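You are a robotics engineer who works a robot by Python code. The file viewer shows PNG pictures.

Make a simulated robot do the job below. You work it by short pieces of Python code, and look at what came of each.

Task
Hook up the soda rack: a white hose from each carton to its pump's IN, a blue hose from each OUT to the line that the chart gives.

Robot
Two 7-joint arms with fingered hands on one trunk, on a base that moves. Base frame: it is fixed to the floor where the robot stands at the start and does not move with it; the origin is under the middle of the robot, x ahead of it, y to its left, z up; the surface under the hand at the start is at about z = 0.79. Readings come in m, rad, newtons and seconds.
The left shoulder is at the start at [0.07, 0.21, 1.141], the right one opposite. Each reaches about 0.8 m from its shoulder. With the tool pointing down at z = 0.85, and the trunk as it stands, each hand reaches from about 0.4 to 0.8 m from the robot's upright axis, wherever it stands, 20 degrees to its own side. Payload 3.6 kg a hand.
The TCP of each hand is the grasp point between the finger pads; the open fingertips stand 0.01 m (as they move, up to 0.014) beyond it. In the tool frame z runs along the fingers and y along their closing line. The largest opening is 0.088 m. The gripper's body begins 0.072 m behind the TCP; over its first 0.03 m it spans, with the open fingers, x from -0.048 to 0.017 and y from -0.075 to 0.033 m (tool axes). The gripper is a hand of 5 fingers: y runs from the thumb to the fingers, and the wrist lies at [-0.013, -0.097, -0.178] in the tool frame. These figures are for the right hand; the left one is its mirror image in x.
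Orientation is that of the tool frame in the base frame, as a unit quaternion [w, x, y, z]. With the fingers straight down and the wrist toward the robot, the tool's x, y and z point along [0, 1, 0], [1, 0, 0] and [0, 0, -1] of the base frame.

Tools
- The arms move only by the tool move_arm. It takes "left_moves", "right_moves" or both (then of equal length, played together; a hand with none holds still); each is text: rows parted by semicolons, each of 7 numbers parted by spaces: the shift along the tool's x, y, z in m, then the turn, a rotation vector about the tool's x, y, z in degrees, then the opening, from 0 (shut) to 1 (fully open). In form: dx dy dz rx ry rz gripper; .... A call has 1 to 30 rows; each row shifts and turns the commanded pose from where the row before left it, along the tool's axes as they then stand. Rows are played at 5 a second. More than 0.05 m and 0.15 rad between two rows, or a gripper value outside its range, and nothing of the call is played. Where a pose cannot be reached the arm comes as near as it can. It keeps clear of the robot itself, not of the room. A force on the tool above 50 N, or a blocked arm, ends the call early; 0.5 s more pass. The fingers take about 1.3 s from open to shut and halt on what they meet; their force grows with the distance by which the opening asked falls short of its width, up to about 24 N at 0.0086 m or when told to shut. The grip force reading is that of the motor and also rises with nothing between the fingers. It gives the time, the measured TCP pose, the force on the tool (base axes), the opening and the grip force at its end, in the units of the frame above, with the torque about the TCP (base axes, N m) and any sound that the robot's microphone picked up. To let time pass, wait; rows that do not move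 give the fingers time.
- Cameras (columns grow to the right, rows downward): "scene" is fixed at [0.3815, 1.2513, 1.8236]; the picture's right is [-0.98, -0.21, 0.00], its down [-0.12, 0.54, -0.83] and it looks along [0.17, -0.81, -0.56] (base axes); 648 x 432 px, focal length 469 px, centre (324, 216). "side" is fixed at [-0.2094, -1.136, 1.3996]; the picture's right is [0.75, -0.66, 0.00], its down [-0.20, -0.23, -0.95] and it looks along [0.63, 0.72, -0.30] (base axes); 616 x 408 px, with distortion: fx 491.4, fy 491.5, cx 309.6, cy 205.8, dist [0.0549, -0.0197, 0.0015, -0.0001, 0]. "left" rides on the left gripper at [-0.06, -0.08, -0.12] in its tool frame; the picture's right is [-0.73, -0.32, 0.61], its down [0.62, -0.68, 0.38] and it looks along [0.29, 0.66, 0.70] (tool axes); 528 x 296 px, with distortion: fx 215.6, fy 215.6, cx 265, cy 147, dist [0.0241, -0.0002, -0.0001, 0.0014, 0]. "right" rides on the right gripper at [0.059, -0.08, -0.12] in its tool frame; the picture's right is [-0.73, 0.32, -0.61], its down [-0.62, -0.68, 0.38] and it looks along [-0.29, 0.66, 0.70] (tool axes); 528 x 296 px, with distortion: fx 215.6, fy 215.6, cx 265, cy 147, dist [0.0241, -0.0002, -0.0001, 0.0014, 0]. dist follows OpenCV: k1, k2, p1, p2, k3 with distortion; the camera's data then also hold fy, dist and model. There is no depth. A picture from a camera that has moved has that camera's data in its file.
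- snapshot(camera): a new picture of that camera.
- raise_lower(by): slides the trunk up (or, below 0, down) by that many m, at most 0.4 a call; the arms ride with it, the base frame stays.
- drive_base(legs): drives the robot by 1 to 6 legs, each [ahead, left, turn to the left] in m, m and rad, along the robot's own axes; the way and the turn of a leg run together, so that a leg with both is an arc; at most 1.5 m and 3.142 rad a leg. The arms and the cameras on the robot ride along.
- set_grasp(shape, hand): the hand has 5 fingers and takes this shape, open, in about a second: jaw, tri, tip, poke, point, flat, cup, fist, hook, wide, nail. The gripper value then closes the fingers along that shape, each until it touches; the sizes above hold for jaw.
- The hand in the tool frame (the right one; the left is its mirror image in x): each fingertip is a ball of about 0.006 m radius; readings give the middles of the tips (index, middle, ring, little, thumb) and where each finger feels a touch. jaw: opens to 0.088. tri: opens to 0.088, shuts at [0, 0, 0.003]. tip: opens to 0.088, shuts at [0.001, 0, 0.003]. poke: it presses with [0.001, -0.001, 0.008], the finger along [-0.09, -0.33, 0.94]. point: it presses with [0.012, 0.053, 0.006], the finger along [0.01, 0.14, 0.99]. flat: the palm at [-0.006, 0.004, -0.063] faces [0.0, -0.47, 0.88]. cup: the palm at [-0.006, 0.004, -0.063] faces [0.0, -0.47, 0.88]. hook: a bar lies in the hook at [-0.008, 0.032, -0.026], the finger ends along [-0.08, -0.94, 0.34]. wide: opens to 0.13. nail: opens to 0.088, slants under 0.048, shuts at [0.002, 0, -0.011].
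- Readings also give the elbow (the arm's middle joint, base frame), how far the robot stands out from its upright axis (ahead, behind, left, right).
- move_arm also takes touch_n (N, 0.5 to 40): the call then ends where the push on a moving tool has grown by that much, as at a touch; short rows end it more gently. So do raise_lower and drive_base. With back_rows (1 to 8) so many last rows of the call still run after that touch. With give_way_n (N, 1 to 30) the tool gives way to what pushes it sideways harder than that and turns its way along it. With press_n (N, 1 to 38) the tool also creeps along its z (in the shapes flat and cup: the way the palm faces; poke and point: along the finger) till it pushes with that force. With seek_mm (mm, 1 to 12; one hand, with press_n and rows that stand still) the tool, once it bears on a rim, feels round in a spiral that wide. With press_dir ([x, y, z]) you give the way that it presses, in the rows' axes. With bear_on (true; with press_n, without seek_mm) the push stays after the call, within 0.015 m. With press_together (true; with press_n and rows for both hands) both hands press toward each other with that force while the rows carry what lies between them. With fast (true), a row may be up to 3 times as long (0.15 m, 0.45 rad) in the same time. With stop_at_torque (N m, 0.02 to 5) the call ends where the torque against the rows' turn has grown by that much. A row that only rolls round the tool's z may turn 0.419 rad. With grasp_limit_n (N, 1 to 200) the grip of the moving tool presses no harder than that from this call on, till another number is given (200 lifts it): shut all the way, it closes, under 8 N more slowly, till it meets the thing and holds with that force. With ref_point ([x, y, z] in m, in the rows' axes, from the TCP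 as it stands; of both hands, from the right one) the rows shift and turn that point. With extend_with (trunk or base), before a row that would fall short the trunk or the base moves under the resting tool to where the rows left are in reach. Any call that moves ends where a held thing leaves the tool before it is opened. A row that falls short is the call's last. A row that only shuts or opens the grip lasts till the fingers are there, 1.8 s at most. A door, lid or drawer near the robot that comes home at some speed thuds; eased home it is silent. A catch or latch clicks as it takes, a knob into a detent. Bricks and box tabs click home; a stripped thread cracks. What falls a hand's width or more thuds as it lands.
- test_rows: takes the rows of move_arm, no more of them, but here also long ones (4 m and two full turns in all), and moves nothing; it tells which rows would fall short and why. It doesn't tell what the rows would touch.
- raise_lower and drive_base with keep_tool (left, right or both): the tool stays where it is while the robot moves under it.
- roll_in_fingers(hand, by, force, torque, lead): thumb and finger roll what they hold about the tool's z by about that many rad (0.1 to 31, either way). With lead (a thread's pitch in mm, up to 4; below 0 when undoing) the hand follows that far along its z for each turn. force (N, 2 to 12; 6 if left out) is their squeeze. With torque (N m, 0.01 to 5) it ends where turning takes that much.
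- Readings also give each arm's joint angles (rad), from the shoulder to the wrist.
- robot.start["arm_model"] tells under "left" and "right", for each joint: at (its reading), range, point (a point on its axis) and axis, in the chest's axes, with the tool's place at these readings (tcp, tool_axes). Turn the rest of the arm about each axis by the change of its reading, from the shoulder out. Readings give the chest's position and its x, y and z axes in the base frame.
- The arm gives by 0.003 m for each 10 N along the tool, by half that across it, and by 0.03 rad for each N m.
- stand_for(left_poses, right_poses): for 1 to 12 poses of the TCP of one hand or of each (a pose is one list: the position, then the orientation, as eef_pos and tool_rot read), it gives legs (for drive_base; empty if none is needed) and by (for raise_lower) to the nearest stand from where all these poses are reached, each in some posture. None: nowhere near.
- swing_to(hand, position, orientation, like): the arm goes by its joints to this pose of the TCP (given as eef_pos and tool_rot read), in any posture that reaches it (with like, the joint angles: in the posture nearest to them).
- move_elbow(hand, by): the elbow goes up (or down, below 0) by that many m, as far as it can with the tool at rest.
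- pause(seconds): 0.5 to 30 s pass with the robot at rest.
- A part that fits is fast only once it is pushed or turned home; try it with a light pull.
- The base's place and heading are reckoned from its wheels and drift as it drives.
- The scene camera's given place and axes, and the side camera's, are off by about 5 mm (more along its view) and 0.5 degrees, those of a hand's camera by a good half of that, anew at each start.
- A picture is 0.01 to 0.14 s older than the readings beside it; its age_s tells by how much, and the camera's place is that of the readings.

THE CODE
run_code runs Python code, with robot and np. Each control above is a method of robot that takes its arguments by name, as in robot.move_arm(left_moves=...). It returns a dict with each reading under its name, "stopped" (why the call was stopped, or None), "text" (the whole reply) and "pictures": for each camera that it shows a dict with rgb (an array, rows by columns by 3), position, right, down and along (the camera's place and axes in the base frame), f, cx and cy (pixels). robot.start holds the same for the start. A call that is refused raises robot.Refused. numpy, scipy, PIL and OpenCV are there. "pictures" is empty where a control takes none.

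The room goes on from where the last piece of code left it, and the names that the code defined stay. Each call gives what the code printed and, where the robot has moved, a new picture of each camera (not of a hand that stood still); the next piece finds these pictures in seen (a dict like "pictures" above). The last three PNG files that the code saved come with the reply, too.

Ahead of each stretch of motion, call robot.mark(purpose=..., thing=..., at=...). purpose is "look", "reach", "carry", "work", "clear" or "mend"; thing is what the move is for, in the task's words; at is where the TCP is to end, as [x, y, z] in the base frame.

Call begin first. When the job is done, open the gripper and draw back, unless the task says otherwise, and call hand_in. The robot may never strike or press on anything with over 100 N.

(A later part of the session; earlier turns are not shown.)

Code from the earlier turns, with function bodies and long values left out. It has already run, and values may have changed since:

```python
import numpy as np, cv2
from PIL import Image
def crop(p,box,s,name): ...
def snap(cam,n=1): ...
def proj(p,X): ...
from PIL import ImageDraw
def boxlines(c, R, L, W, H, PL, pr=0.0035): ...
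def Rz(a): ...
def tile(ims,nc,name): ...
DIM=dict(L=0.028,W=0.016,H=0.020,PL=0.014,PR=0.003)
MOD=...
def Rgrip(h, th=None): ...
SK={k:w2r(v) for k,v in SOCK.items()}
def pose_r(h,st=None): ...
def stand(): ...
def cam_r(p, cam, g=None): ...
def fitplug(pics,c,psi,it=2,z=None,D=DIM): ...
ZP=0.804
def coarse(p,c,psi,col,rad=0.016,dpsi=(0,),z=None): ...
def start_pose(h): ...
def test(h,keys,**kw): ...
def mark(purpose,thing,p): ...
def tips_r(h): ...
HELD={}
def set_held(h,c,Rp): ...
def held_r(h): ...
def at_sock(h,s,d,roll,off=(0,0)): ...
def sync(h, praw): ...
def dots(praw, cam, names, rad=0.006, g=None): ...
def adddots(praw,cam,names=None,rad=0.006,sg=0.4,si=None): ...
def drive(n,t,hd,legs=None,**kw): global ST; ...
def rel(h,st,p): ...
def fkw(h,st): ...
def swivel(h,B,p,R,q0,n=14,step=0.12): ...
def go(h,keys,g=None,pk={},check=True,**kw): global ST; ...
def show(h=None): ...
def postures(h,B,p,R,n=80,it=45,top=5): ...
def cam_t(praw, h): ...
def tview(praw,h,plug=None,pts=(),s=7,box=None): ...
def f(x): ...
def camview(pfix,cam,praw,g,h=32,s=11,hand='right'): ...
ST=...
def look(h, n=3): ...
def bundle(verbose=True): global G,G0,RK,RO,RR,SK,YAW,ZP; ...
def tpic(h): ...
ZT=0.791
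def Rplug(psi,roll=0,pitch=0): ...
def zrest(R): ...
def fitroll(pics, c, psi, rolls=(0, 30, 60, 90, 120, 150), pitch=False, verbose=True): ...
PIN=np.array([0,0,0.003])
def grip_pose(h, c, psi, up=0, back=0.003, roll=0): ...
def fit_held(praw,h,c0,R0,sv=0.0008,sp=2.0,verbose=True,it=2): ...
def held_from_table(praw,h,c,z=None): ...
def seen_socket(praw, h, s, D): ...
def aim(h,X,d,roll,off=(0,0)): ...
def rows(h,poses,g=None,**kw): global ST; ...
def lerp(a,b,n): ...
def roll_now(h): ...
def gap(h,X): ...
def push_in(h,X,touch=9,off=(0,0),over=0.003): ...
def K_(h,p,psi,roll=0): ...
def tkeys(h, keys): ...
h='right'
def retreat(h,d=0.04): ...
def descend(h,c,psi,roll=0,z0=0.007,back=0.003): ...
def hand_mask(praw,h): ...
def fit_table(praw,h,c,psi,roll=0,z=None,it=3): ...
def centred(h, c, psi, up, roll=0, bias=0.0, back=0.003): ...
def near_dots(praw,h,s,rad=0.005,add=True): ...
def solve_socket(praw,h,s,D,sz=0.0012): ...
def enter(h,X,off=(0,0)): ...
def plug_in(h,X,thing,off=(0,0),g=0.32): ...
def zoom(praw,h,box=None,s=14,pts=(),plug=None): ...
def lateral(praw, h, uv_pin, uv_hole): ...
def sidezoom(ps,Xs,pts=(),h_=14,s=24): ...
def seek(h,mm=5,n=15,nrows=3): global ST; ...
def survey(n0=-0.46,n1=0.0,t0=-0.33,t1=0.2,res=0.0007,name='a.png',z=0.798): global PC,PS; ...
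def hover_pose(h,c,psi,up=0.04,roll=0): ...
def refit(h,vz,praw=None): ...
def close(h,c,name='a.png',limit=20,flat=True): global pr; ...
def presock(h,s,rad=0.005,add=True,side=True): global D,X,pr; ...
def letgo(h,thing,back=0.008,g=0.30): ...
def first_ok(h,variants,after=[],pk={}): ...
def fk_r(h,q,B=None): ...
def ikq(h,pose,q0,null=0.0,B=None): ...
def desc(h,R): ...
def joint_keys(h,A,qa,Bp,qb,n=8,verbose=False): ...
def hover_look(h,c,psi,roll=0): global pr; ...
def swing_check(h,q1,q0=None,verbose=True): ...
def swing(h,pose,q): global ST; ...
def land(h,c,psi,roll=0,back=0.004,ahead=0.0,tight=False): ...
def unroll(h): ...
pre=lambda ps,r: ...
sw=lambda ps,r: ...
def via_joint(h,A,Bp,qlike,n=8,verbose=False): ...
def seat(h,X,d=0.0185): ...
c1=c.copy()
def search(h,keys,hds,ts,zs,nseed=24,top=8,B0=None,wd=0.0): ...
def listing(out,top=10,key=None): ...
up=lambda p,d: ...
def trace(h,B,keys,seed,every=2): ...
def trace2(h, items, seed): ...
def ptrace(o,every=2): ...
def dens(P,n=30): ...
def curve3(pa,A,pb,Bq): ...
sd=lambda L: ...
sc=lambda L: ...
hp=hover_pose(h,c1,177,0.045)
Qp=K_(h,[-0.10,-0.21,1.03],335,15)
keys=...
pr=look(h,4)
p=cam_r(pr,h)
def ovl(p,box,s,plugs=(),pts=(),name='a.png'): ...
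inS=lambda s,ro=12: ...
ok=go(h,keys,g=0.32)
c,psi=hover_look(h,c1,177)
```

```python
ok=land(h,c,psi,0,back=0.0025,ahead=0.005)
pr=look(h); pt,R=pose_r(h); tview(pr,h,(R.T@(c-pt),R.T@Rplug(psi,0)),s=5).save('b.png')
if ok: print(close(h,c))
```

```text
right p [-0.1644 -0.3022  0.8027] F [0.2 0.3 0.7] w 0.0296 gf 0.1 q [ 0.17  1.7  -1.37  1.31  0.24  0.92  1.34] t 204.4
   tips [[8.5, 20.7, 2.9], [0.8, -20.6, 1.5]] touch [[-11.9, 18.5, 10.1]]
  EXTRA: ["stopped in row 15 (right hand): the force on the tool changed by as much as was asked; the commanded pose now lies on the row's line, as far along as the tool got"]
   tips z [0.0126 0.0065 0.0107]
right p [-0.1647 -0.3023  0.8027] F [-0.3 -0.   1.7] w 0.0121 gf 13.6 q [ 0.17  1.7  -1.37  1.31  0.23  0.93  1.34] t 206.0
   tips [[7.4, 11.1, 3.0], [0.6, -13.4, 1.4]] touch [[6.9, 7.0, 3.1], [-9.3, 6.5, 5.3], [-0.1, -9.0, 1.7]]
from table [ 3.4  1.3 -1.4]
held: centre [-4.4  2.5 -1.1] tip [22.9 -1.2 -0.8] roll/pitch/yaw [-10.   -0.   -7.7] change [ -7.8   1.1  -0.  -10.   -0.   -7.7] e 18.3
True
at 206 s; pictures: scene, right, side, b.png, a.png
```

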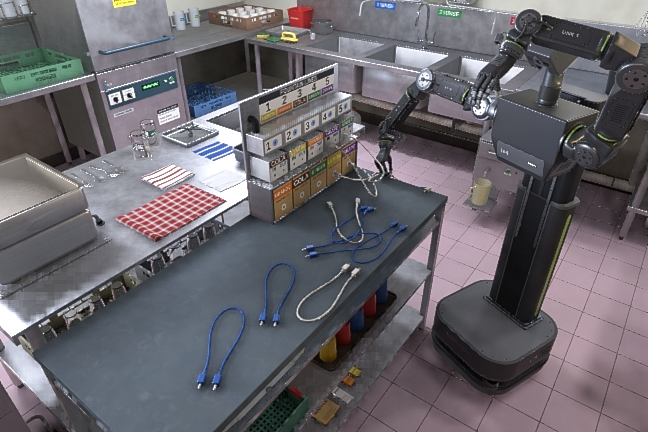

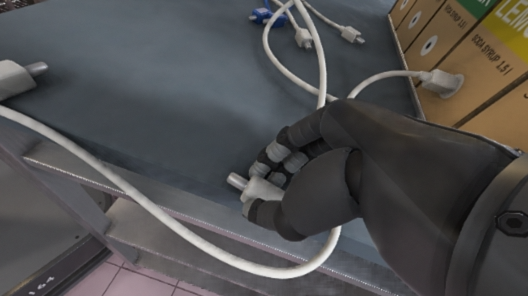

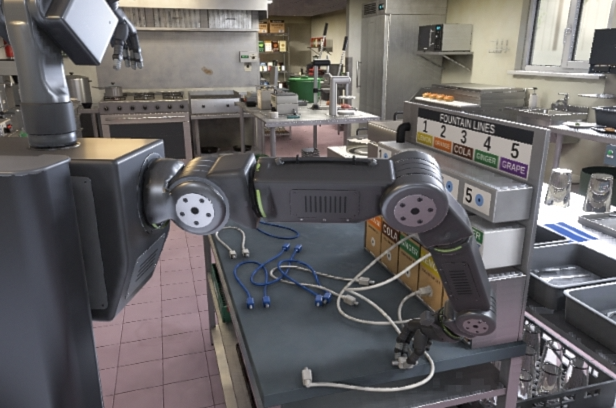

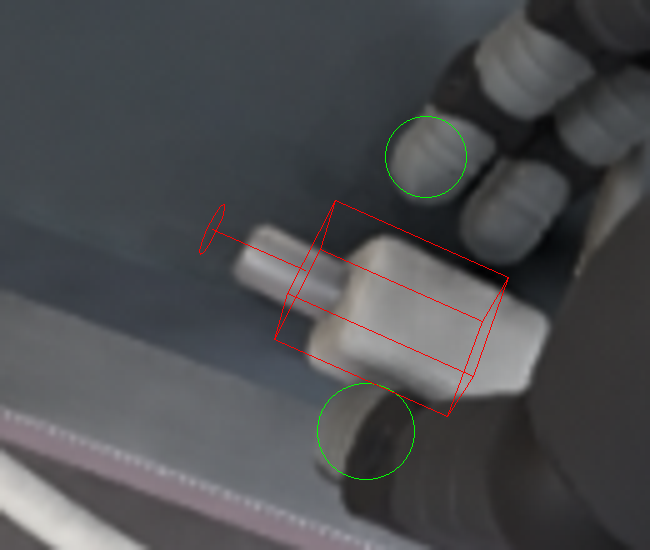

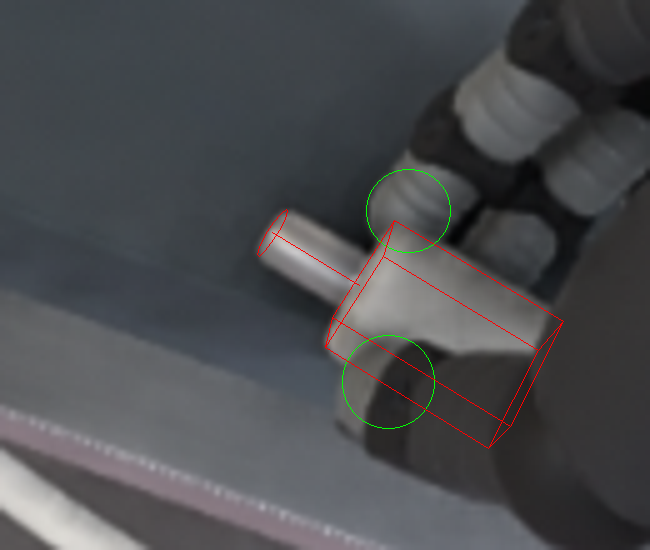

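```python
cc,Rp=held_r(h); print(cc)
a=start_pose(h); Rt=Rz(np.radians(40)); tgt=cc+[-0.004,0.012,0]
e=(tgt+Rt@(a[0]-cc),Rt@a[1]); m=((a[0]+e[0])/2+[0,0,0.003],Rz(np.radians(20))@a[1])
mark('mend','free plug of the white hose from GINGER pump IN',e[0])
rows(h,lerp(a,m,3)+lerp(m,e,3))
pr=look(h); refit(h,-0.0011); tview(pr,h,HELD[h],s=5).save('a.png'); print(tips_r(h)[[0,1,4],2]-ZT)
```

```text
[-0.1613 -0.305   0.7998]
right p [-0.1701 -0.2933  0.8035] F [0.2 0.4 3.1] w 0.0095 gf 17.2 q [ 0.3   1.49 -1.12  1.07 -0.53  1.35  1.36] t 207.9
   tips [[6.3, 10.2, 3.8], [0.6, -13.4, 1.4]] touch [[7.8, 7.0, 4.3], [-8.0, 5.6, 5.5], [-0.6, -10.9, 2.1]]
held: centre [-4.   2.1 -1.1] tip [23.5  0.9 -1.2] roll/pitch/yaw [12.4  0.  -2.3] change [ 0.4 -0.4 -0.  12.4  0.  -2.3] e 26.9
[0.0118 0.0065 0.0115]
at 208 s; pictures: scene, right, side, a.png
```

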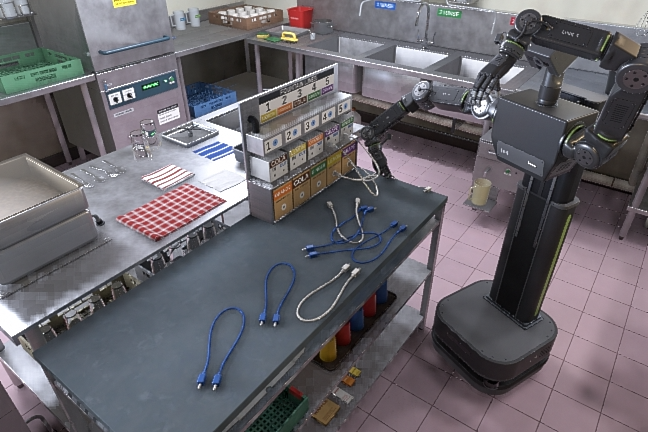

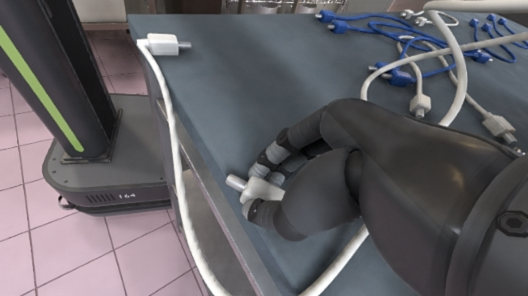

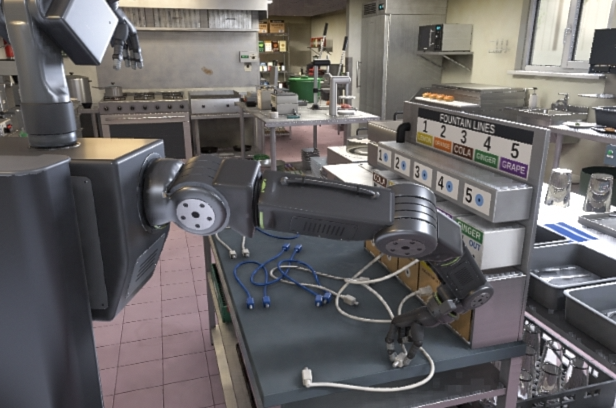

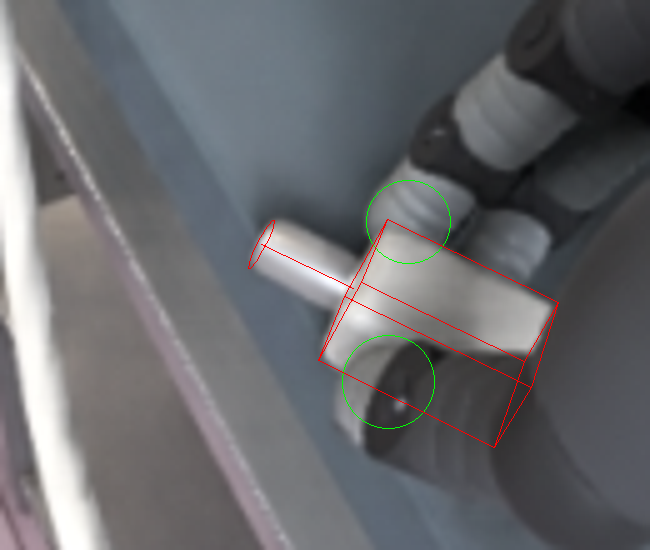

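```python
print('wrist',fk_r(h,ST['right_joint angles'])[2][[3,5]].round(3))
cc,Rp=held_r(h); psi=np.degrees(np.arctan2(Rp[1,0],Rp[0,0]))%360; print(cc,psi)
a=start_pose(h); e=(a[0]-Rp[:,0]*0.0065+[0,0,0.0003],a[1])
rows(h,[a,a,lerp(a,e,2)[0],e],g=[0.27]*4)
cc[2]=ZP; c,psi=hover_look(h,cc,psi)
```

```text
wrist [[-0.245 -0.421  1.147]
 [-0.045 -0.318  0.961]]
[-0.1658 -0.293   0.7997] 213.7420056184755
right p [-0.1647 -0.2893  0.8043] F [-1.9 -0.4  2.9] w 0.0234 gf 0.1 q [ 0.32  1.48 -1.11  1.03 -0.55  1.38  1.37] t 210.1
   tips [[7.1, 18.5, 3.5], [0.7, -19.0, 2.8]] touch [[-11.0, 18.7, 10.4]]
table fit shift mm [ 6.1  2.8 -0.2] psi 208.2 e 21.1
[-0.1597 -0.2902  0.798 ] 208.2 [ 18.5  20.4 -19. ]
at 210 s; pictures: scene, right, side, a.png
```

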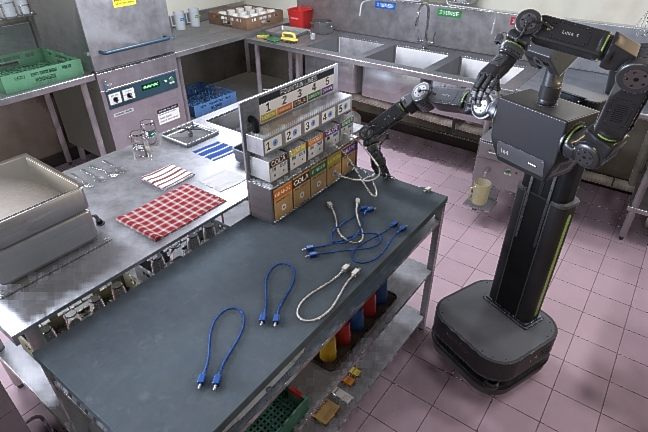

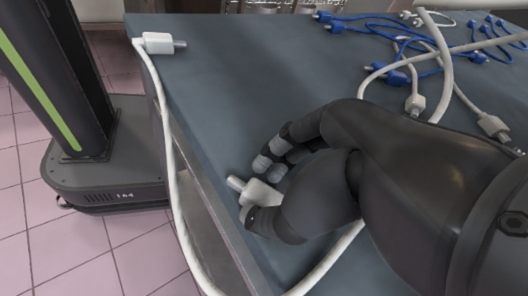

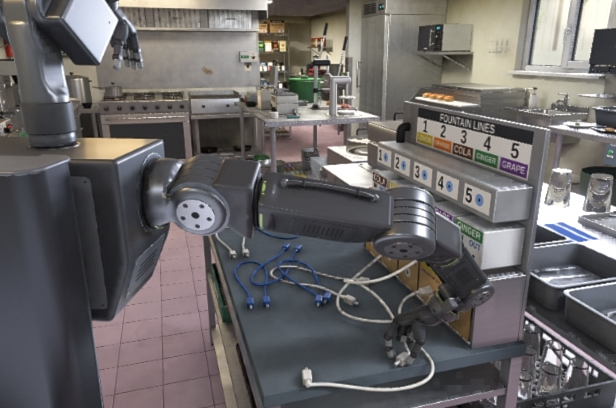

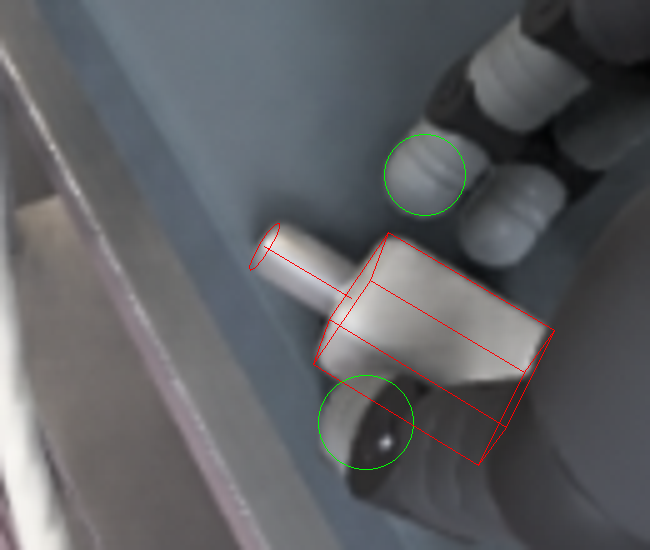

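```python
crop(snap('side',8),(335,255,465,385),10,'a.png'); crop(snap('scene',8),(345,140,415,200),16,'b.png')
print(tips_r(h).round(4)); print(ST['text'])
```

```text
[[-0.1814 -0.2786  0.8038]
 [-0.1723 -0.2696  0.7973]
 [-0.1294 -0.2709  0.8366]
 [-0.1192 -0.2652  0.838 ]
 [-0.1544 -0.3053  0.8016]]
time_s: 210.1
left_eef_pos: [0.2131, -0.0843, 1.3669]
left_tool_rot: [-0.001, 0.399, 0.917, -0.001]
left_contact_force: [0.6, 1.0, 0.2]
left_wrist_torque: [-0.04, -0.02, -0.03]
left_gripper_width: 0.088
left_grip_force: 0.1
left_shape: jaw
left_fingertips: [[-0.0047, 0.0495, 0.0019], [0.0089, 0.0498, 0.0024], [0.0241, 0.0497, -0.0003], [0.0359, 0.0483, -0.0152], [-0.0003, -0.0497, 0.001]]
left_joint angles: [2.861, 0.363, -1.998, 1.609, 2.168, -1.412, 1.066]
left_elbow: [-0.1409, -0.0656, 1.472]
right_eef_pos: [0.4892, -0.6148, 0.8043]
right_tool_rot: [-0.217, -0.093, 0.972, -0.019]
right_contact_force: [-1.9, 0.5, 2.9]
right_wrist_torque: [0.06, 0.02, 0.03]
right_gripper_width: 0.0234
right_grip_force: 0.1
right_shape: tri
right_fingertips: [[0.0071, 0.0185, 0.0035], [-0.0071, 0.0204, 0.004], [-0.0211, -0.0059, -0.046], [-0.0311, -0.0073, -0.0522], [0.0007, -0.019, 0.0028]]
right_touch: [-, [-0.011, 0.0187, 0.0104], -, -, -]
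right_joint angles: [0.323, 1.475, -1.108, 1.033, -0.552, 1.379, 1.37]
right_elbow: [0.3638, -0.701, 1.1431]
right joints allow a turn about the tool's z of: [2.269, 0.0]
trunk travel left (down, up): [-0.726, 0.214]
robot x, y, heading: [-0.0592, -0.389, 0.751]
stands out: [0.473, 0.267, 0.365, 0.728]
chest position: [-0.0581, -0.3904, 1.1901]
chest axes: [[0.7329, 0.6803, -0.0012], [-0.6803, 0.7329, 0.0012], [0.0017, 0.0, 1.0]]
at 210 s; pictures: a.png, b.png
```

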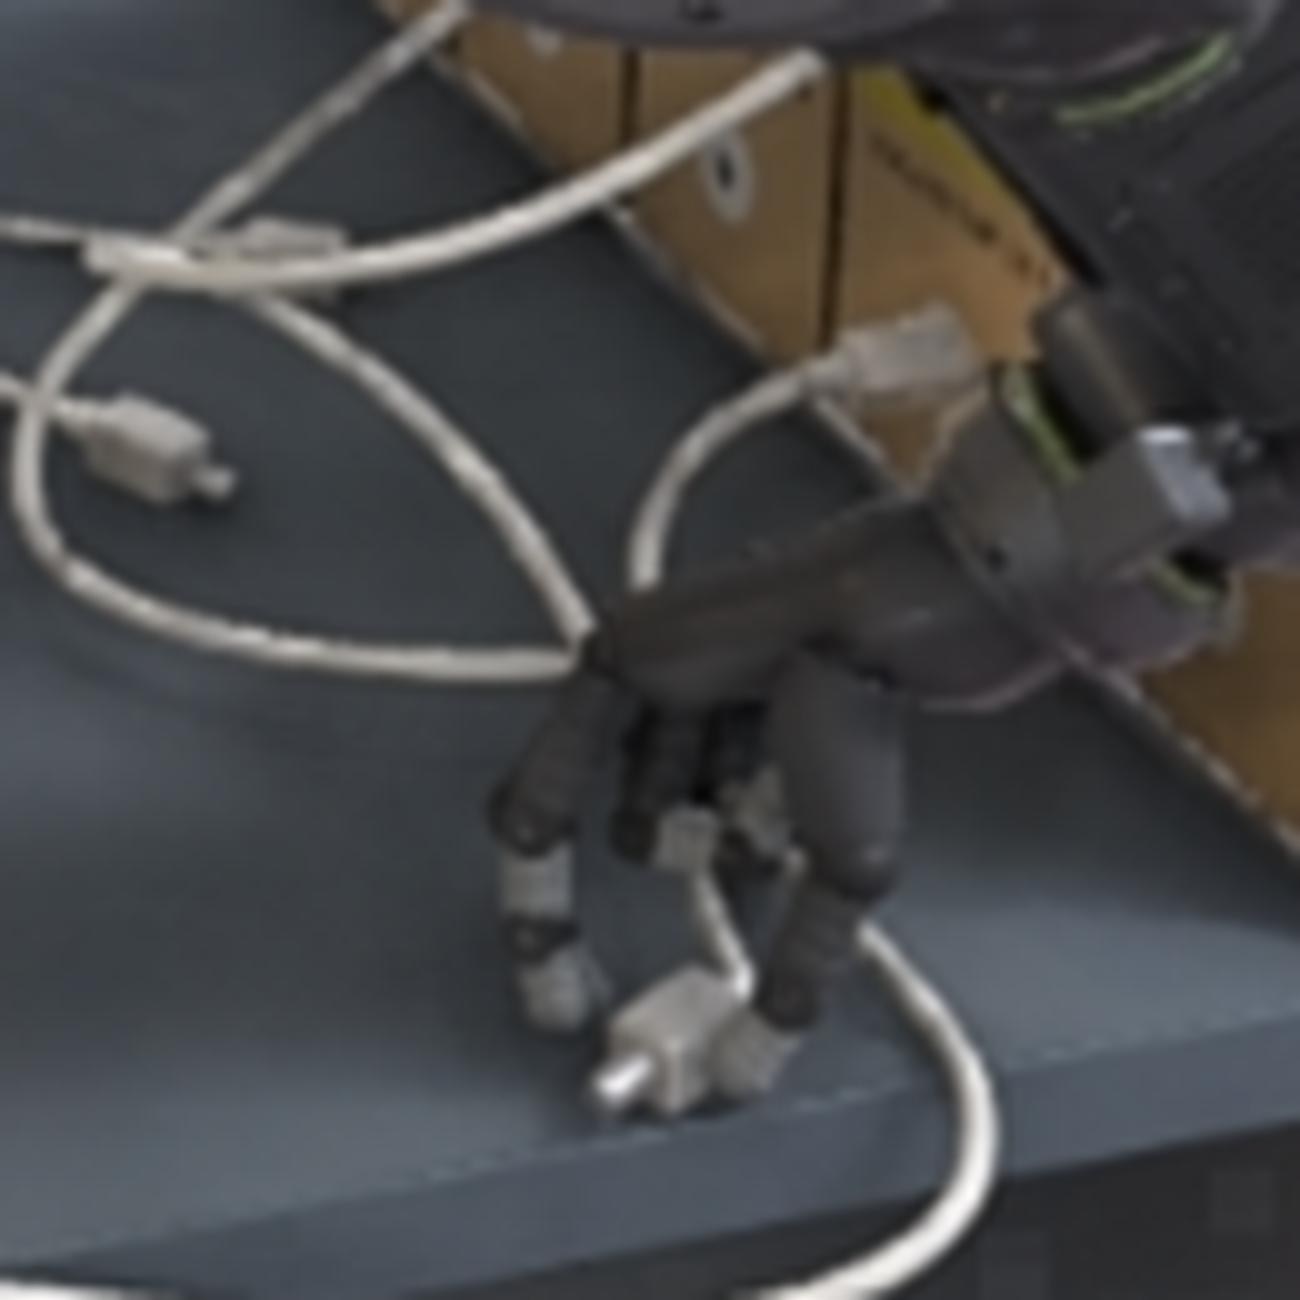

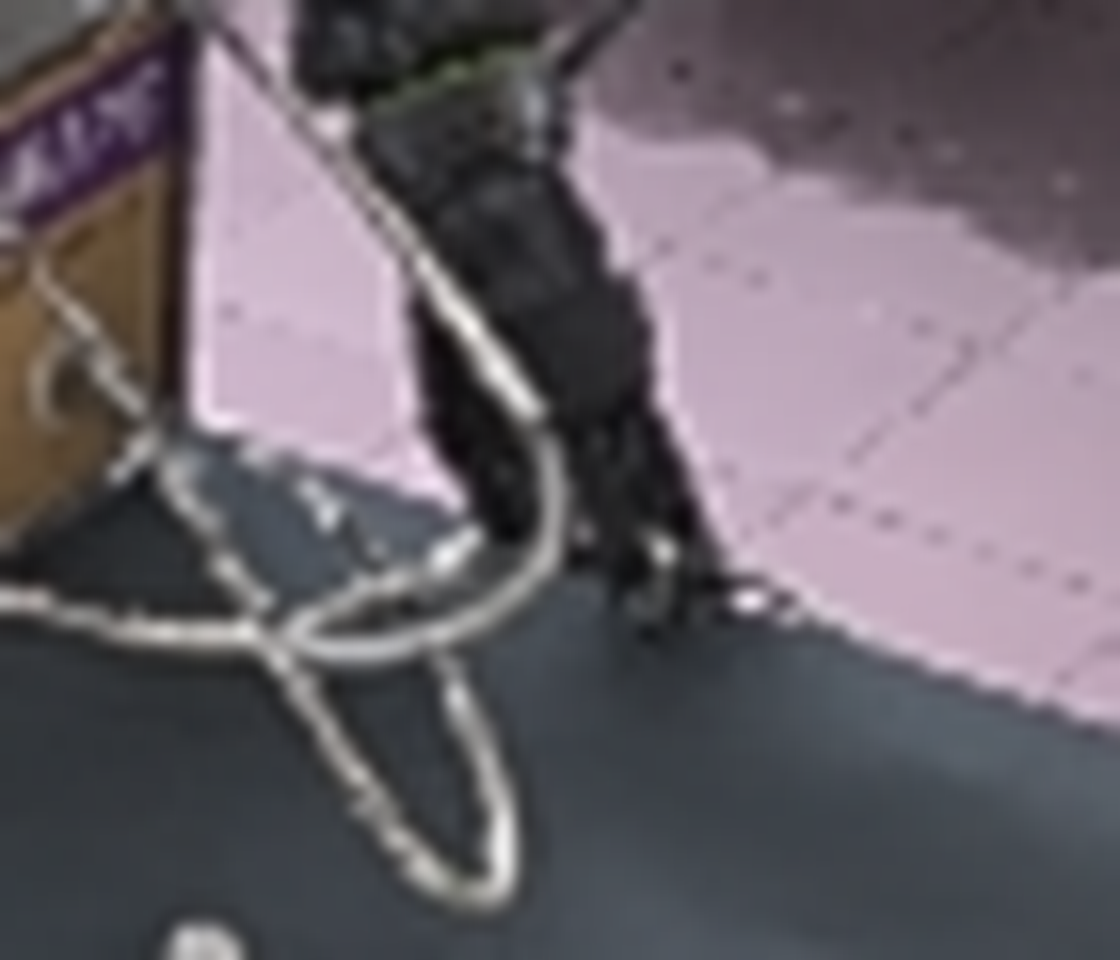

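```python
pt,R=pose_r(h); N=Rgrip(h).T; l=N.T@(R.T@(c-pt)-PIN); print('plug in grip axes',l.round(4))
a=start_pose(h); e=centred(h,c,208,0.0,0,bias=-0.0015,back=l[0]); e=(np.r_[e[0][:2],a[0][2]+0.0006],e[1]); print((e[0]-a[0]).round(4))
rows(h,lerp(a,e,2))
c,psi=hover_look(h,c,psi)
```

```text
plug in grip axes [-0.004   0.0037 -0.0032]
[ 0.0011 -0.0011  0.0006]
right p [-0.1624 -0.291   0.803 ] F [-0.5  0.1  1. ] w 0.0236 gf 0.0 q [ 0.26  1.52 -1.13  1.07 -0.41  1.28  1.4 ] t 211.4
   tips [[7.1, 18.5, 3.5], [0.7, -19.0, 2.8]] touch [[-9.9, 15.3, 9.3]]
table fit shift mm [8.7 0.7 0. ] psi 191.8 e 17.1
[-0.151  -0.2895  0.798 ] 191.8 [ 18.5  17.4 -19. ]
at 211 s; pictures: scene, right, side, a.png
```

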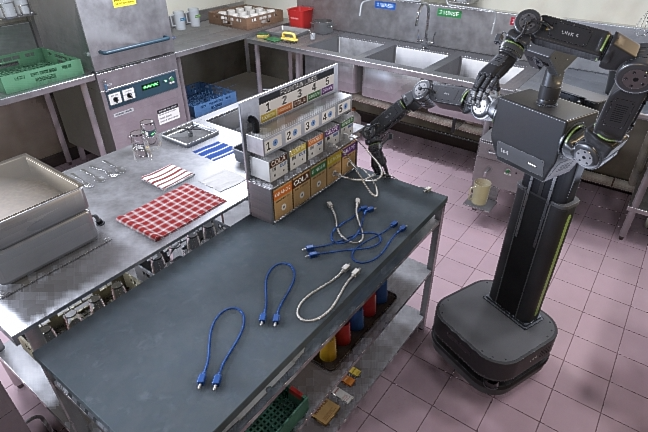

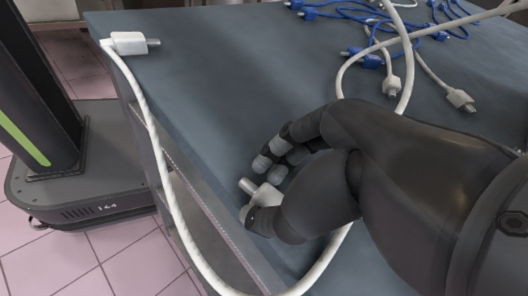

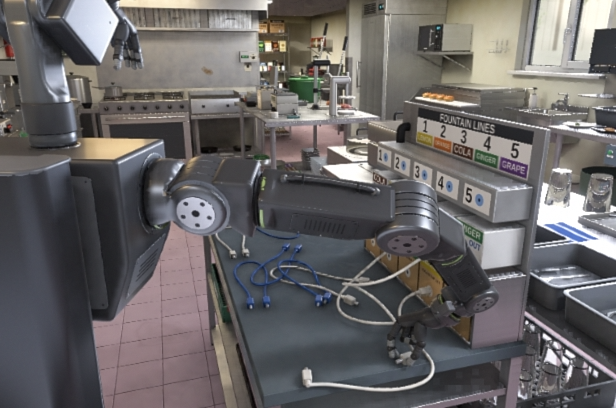

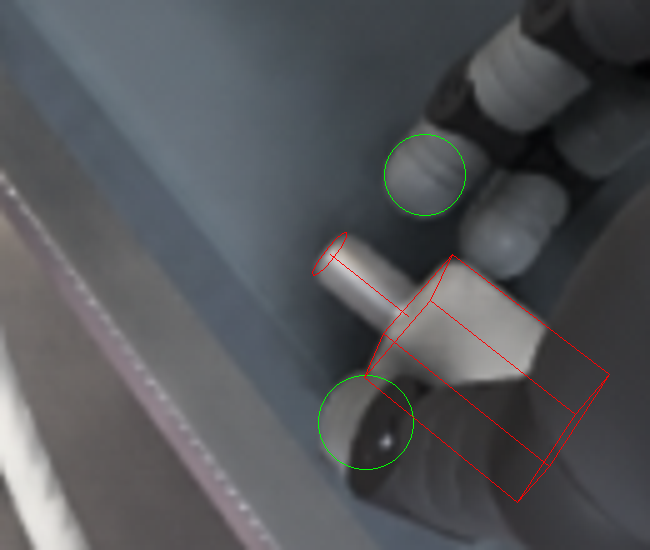

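```python
PS=cam_r(snap('side',8),'side'); PC=cam_r(snap('scene',8),'scene')
T_=tips_r(h); print(T_.round(3))
tile([ovl(PS,(365,290,445,375),12,[(c,Rplug(psi))],T_,None),ovl(PC,(355,150,405,195),20,[(c,Rplug(psi))],T_,None)],2,'a.png')
```

```text
[[-0.178 -0.278  0.803]
 [-0.166 -0.273  0.798]
 [-0.126 -0.278  0.836]
 [-0.115 -0.273  0.838]
 [-0.155 -0.308  0.801]]
at 211 s; pictures: a.png
```

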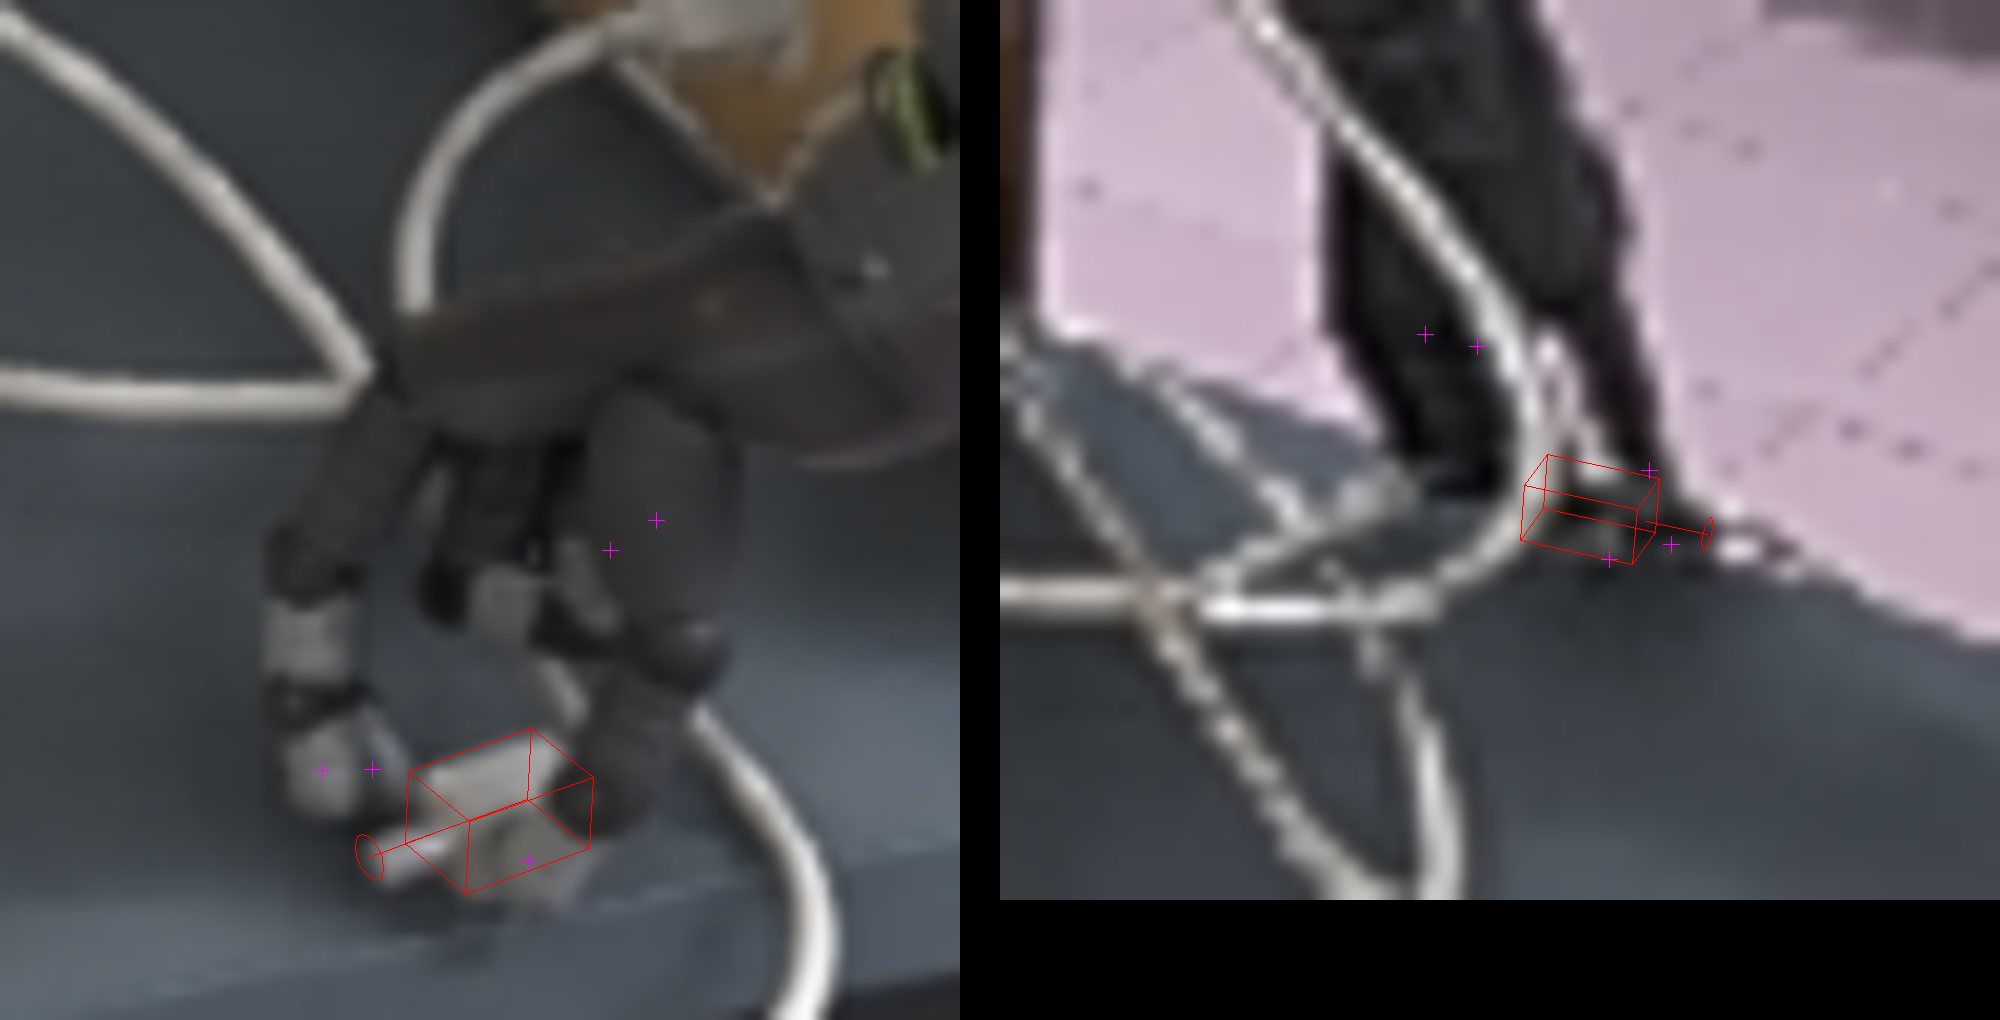

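```python
B=stand()
def best_q6(Bk,P,q0):
    # lowest wrist bend over the elbow's swing
    res=[]
    for d3 in np.linspace(-0.9,0.9,13):
        q=np.array(q0,float); q[2]+=d3; q[0]-=d3*0.9
        rng=MOD[h]['rng'].copy(); MOD[h]['rng'][5]=[-1.8,1.8]
        q,m=ikq(h,P,q,B=Bk); MOD[h]['rng'][:]=rng
        if m>0.02: res.append((q[5],q))
    return min(res,key=lambda a:a[0]) if res else (9,None)
q0=ST['right_joint angles']
for ps in (208,216,225,235):
    for dz in (-0.05,0,0.04):
        r=best_q6(B+[0,0,0,dz],grip_pose(h,c,ps,0.002),q0); print(ps,dz,np.round(r[0],2),None if r[1] is None else r[1].round(2))
for cc in ([-0.2,-0.28,0.798],[-0.24,-0.26,0.798]):
  for ps in (225,240):
    r=best_q6(B,grip_pose(h,cc,ps,0.002),q0); print(cc,ps,np.round(r[0],2),r[1].round(2))
```

```text
208 -0.05 1.35 [-0.61  1.65 -0.28  1.07 -0.31  1.35  1.39]
208 0 1.35 [ 1.05  1.44 -2.03  0.91 -0.27  1.35  1.31]
208 0.04 1.37 [ 0.91  1.29 -2.1   0.72 -0.07  1.37  1.19]
216 -0.05 1.46 [ 1.2   1.54 -1.94  1.04 -0.53  1.46  1.41]
216 0 1.42 [ 1.06  1.4  -2.02  0.87 -0.35  1.42  1.25]
216 0.04 1.45 [ 0.92  1.24 -2.09  0.66 -0.15  1.45  1.13]
225 -0.05 1.53 [ 1.21  1.5  -1.93  1.01 -0.61  1.53  1.33]
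225 0 1.49 [ 1.08  1.35 -2.02  0.84 -0.44  1.49  1.18]
225 0.04 1.51 [ 0.94  1.2  -2.09  0.61 -0.26  1.51  1.06]
235 -0.05 1.6 [ 1.23  1.46 -1.92  1.   -0.71  1.6   1.24]
235 0 1.54 [ 1.1   1.32 -2.01  0.83 -0.56  1.54  1.1 ]
235 0.04 1.55 [ 0.96  1.16 -2.07  0.6  -0.38  1.55  0.98]
[-0.2, -0.28, 0.798] 225 1.3 [ 1.13  1.5  -1.99  1.2  -0.55  1.3   1.33]
[-0.2, -0.28, 0.798] 240 1.4 [ 1.16  1.44 -1.98  1.19 -0.71  1.4   1.24]
[-0.24, -0.26, 0.798] 225 1.18 [ 1.16  1.54 -1.98  1.41 -0.62  1.18  1.45]
[-0.24, -0.26, 0.798] 240 1.3 [ 1.18  1.47 -1.97  1.39 -0.76  1.3   1.37]
at 211 s; pictures: none, as the robot has not moved
```

```python
a=start_pose(h); e=(a[0]+[0,0,0.018],a[1])
rows(h,lerp(a,e,3),g=[0.27,0.3,0.33])
pr=look(h); p=cam_r(pr,h); s,cc,ps=coarse(p,c,psi,'W',0.02,(-20,-10,0,10,20),None); print(s,cc,ps)
c,psi=hover_look(h,cc,ps)
PS=cam_r(snap('side',8),'side'); PC=cam_r(snap('scene',8),'scene'); T_=tips_r(h)
tile([ovl(PS,(365,290,445,375),10,[(c,Rplug(psi))],T_,None),ovl(PC,(355,150,405,195),16,[(c,Rplug(psi))],T_,None)],2,'b.png')
```

```text
right p [-0.1634 -0.2916  0.8211] F [0.1 0.4 0. ] w 0.0269 gf 0.0 q [ 0.26  1.58 -1.13  1.13 -0.4   1.28  1.42] t 212.4
0.32293805 [-0.1631 -0.29    0.7982] 181.81854359014764
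table fit shift mm [-7.1  6.7 -0.2] psi 218.9 e 21.0
[-0.1702 -0.2833  0.798 ] 218.9 [ 20.1  19.5 -21. ]
at 212 s; pictures: scene, right, side, a.png, b.png
```

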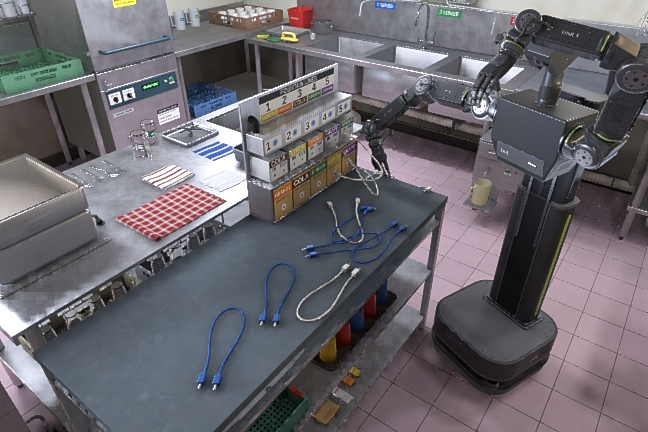

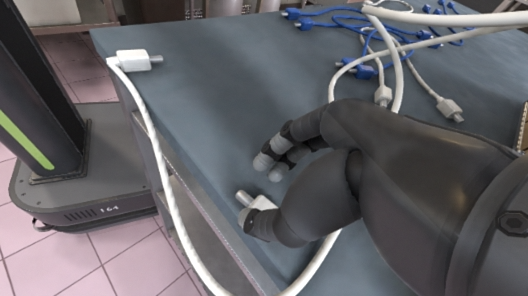

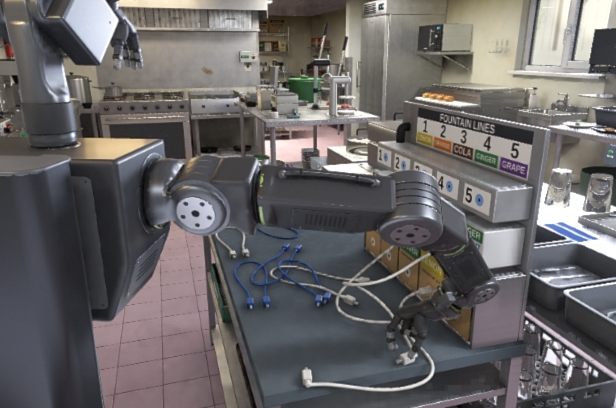

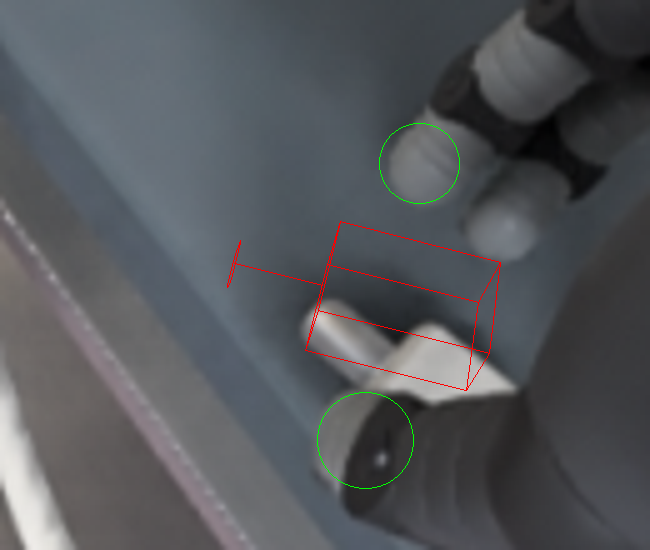

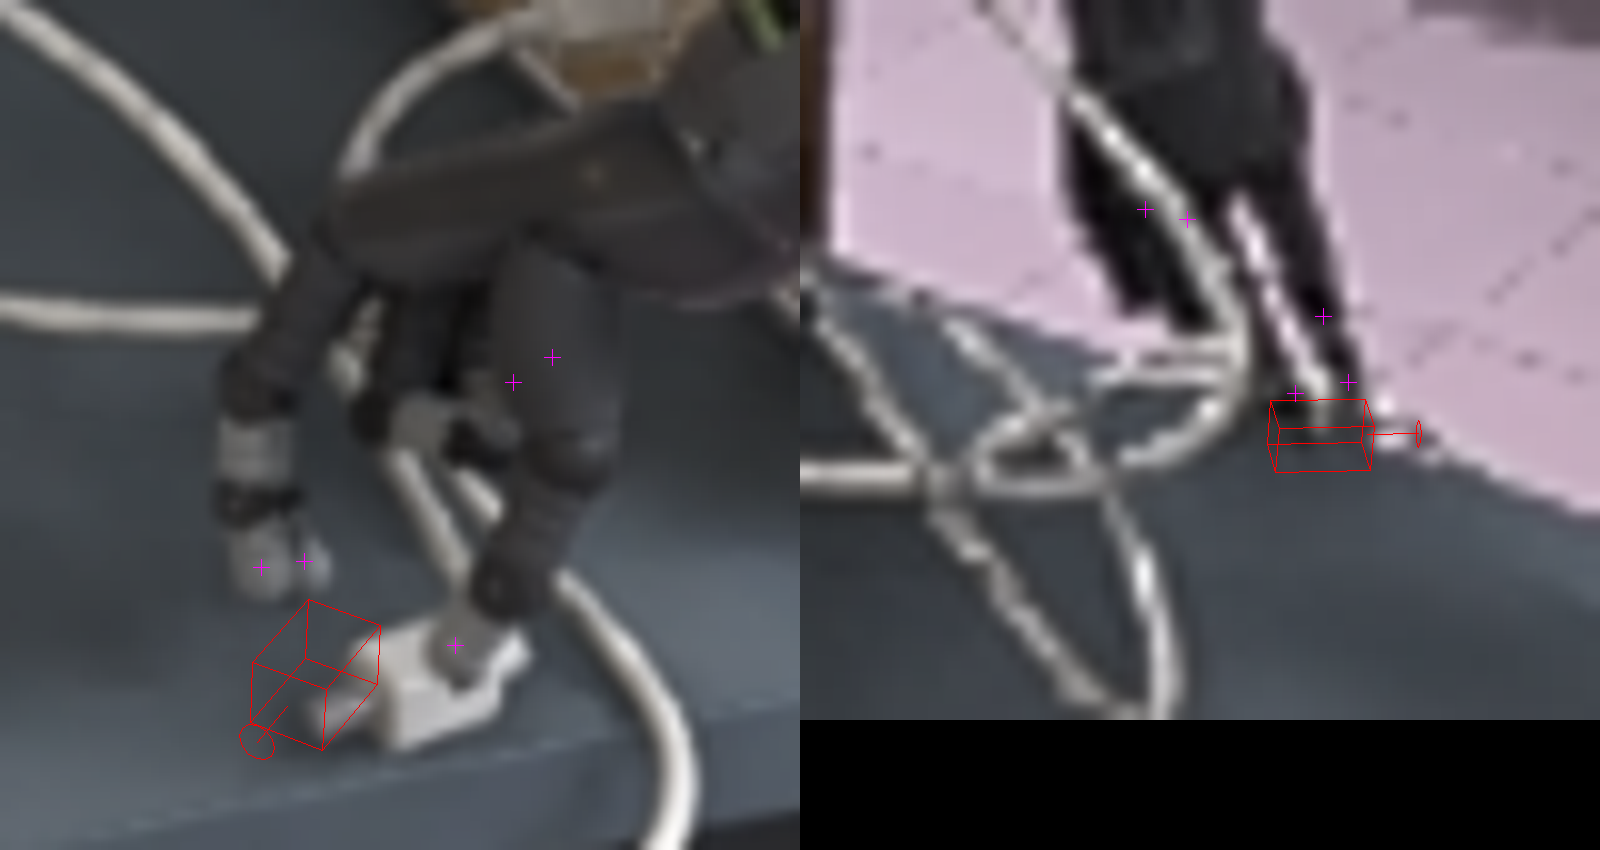

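```python
c,psi=hover_look(h,np.array([-0.152,-0.2915,0.798]),192)
c2,ps2,e=fitplug([PS],c,psi); print(c2,ps2,e)
T_=tips_r(h); ovl(PS,(385,330,435,375),16,[(c,Rplug(psi))],T_,'b.png')
```

```text
table fit shift mm [1.8 1.2 0. ] psi 191.6 e 15.9
[-0.1502 -0.2903  0.798 ] 191.6 [ 20.1  19.5 -21. ]
[-0.1508 -0.2919  0.7982] 190.7031484565708 22.337175860121487
at 212 s; pictures: a.png, b.png
```

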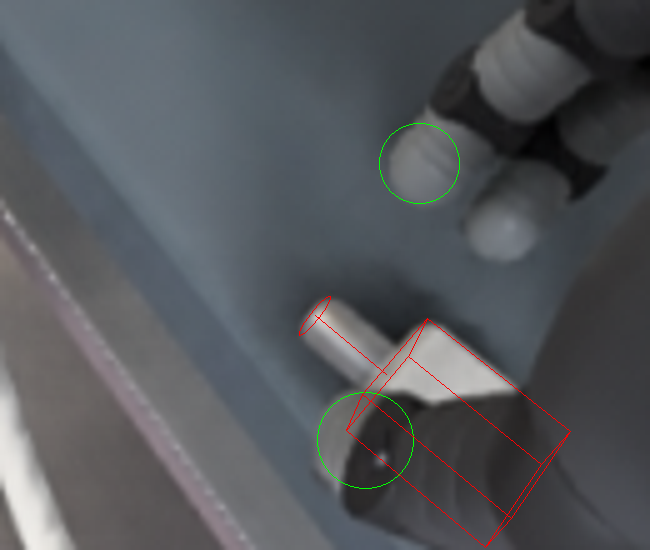

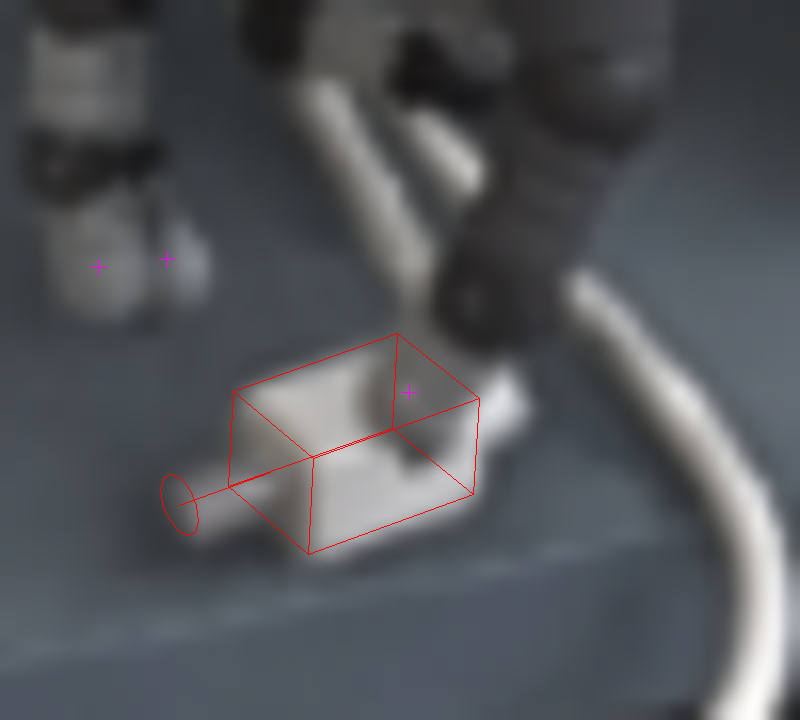

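```python
c=np.array([-0.1503,-0.2907,0.798])
mark('reach','free plug of the white hose from GINGER pump IN',grip_pose(h,c,197)[0])
ok=land(h,c,197,0,back=0.0035,ahead=0.0)
c,psi=hover_look(h,c,192); pt,R=pose_r(h); l=Rgrip(h)@(R.T@(c-pt)-PIN); print('plug in grip axes',l.round(4))
import shutil; shutil.copy('a.png','b.png')
if ok and 0.0<l[0]<0.006: print(close(h,c))
```

```text
right p [-0.1461 -0.288   0.8042] F [0.3 0.3 0.9] w 0.0275 gf 0.1 q [ 0.24  1.52 -1.14  1.02 -0.28  1.24  1.45] t 215.4
   tips [[8.4, 20.1, 4.3], [-0.2, -21.0, 2.7]] touch [[-10.7, 19.6, 10.2]]
  EXTRA: ["stopped in row 12 (right hand): the force on the tool changed by as much as was asked; the commanded pose now lies on the row's line, as far along as the tool got"]
   tips z [0.0128 0.0078 0.0107]
table fit shift mm [0.7 0.9 0. ] psi 190.5 e 15.9
[-0.1496 -0.2898  0.798 ] 190.5 [ 20.1  19.5 -21. ]
plug in grip axes [ 0.0035  0.0013 -0.003 ]
right p [-0.1459 -0.2882  0.8039] F [0.2 0.2 0. ] w 0.012 gf 14.1 q [ 0.24  1.52 -1.14  1.02 -0.28  1.24  1.45] t 216.8
   tips [[7.6, 10.6, 3.5], [-0.3, -15.0, 1.9]] touch [[8.3, 7.4, 3.0], [-6.6, 5.9, 2.9], [0.0, -10.8, 2.4]]
from table [ 3.5  2.6 -1.4]
held: centre [ 2.5  2.7 -1.1] tip [30.   1.3 -1.1] roll/pitch/yaw [-4.3  0.  -2.8] change [-1.   0.  -0.  -4.3  0.  -2.8] e 18.1
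True
at 217 s; pictures: scene, right, side, b.png, a.png
```

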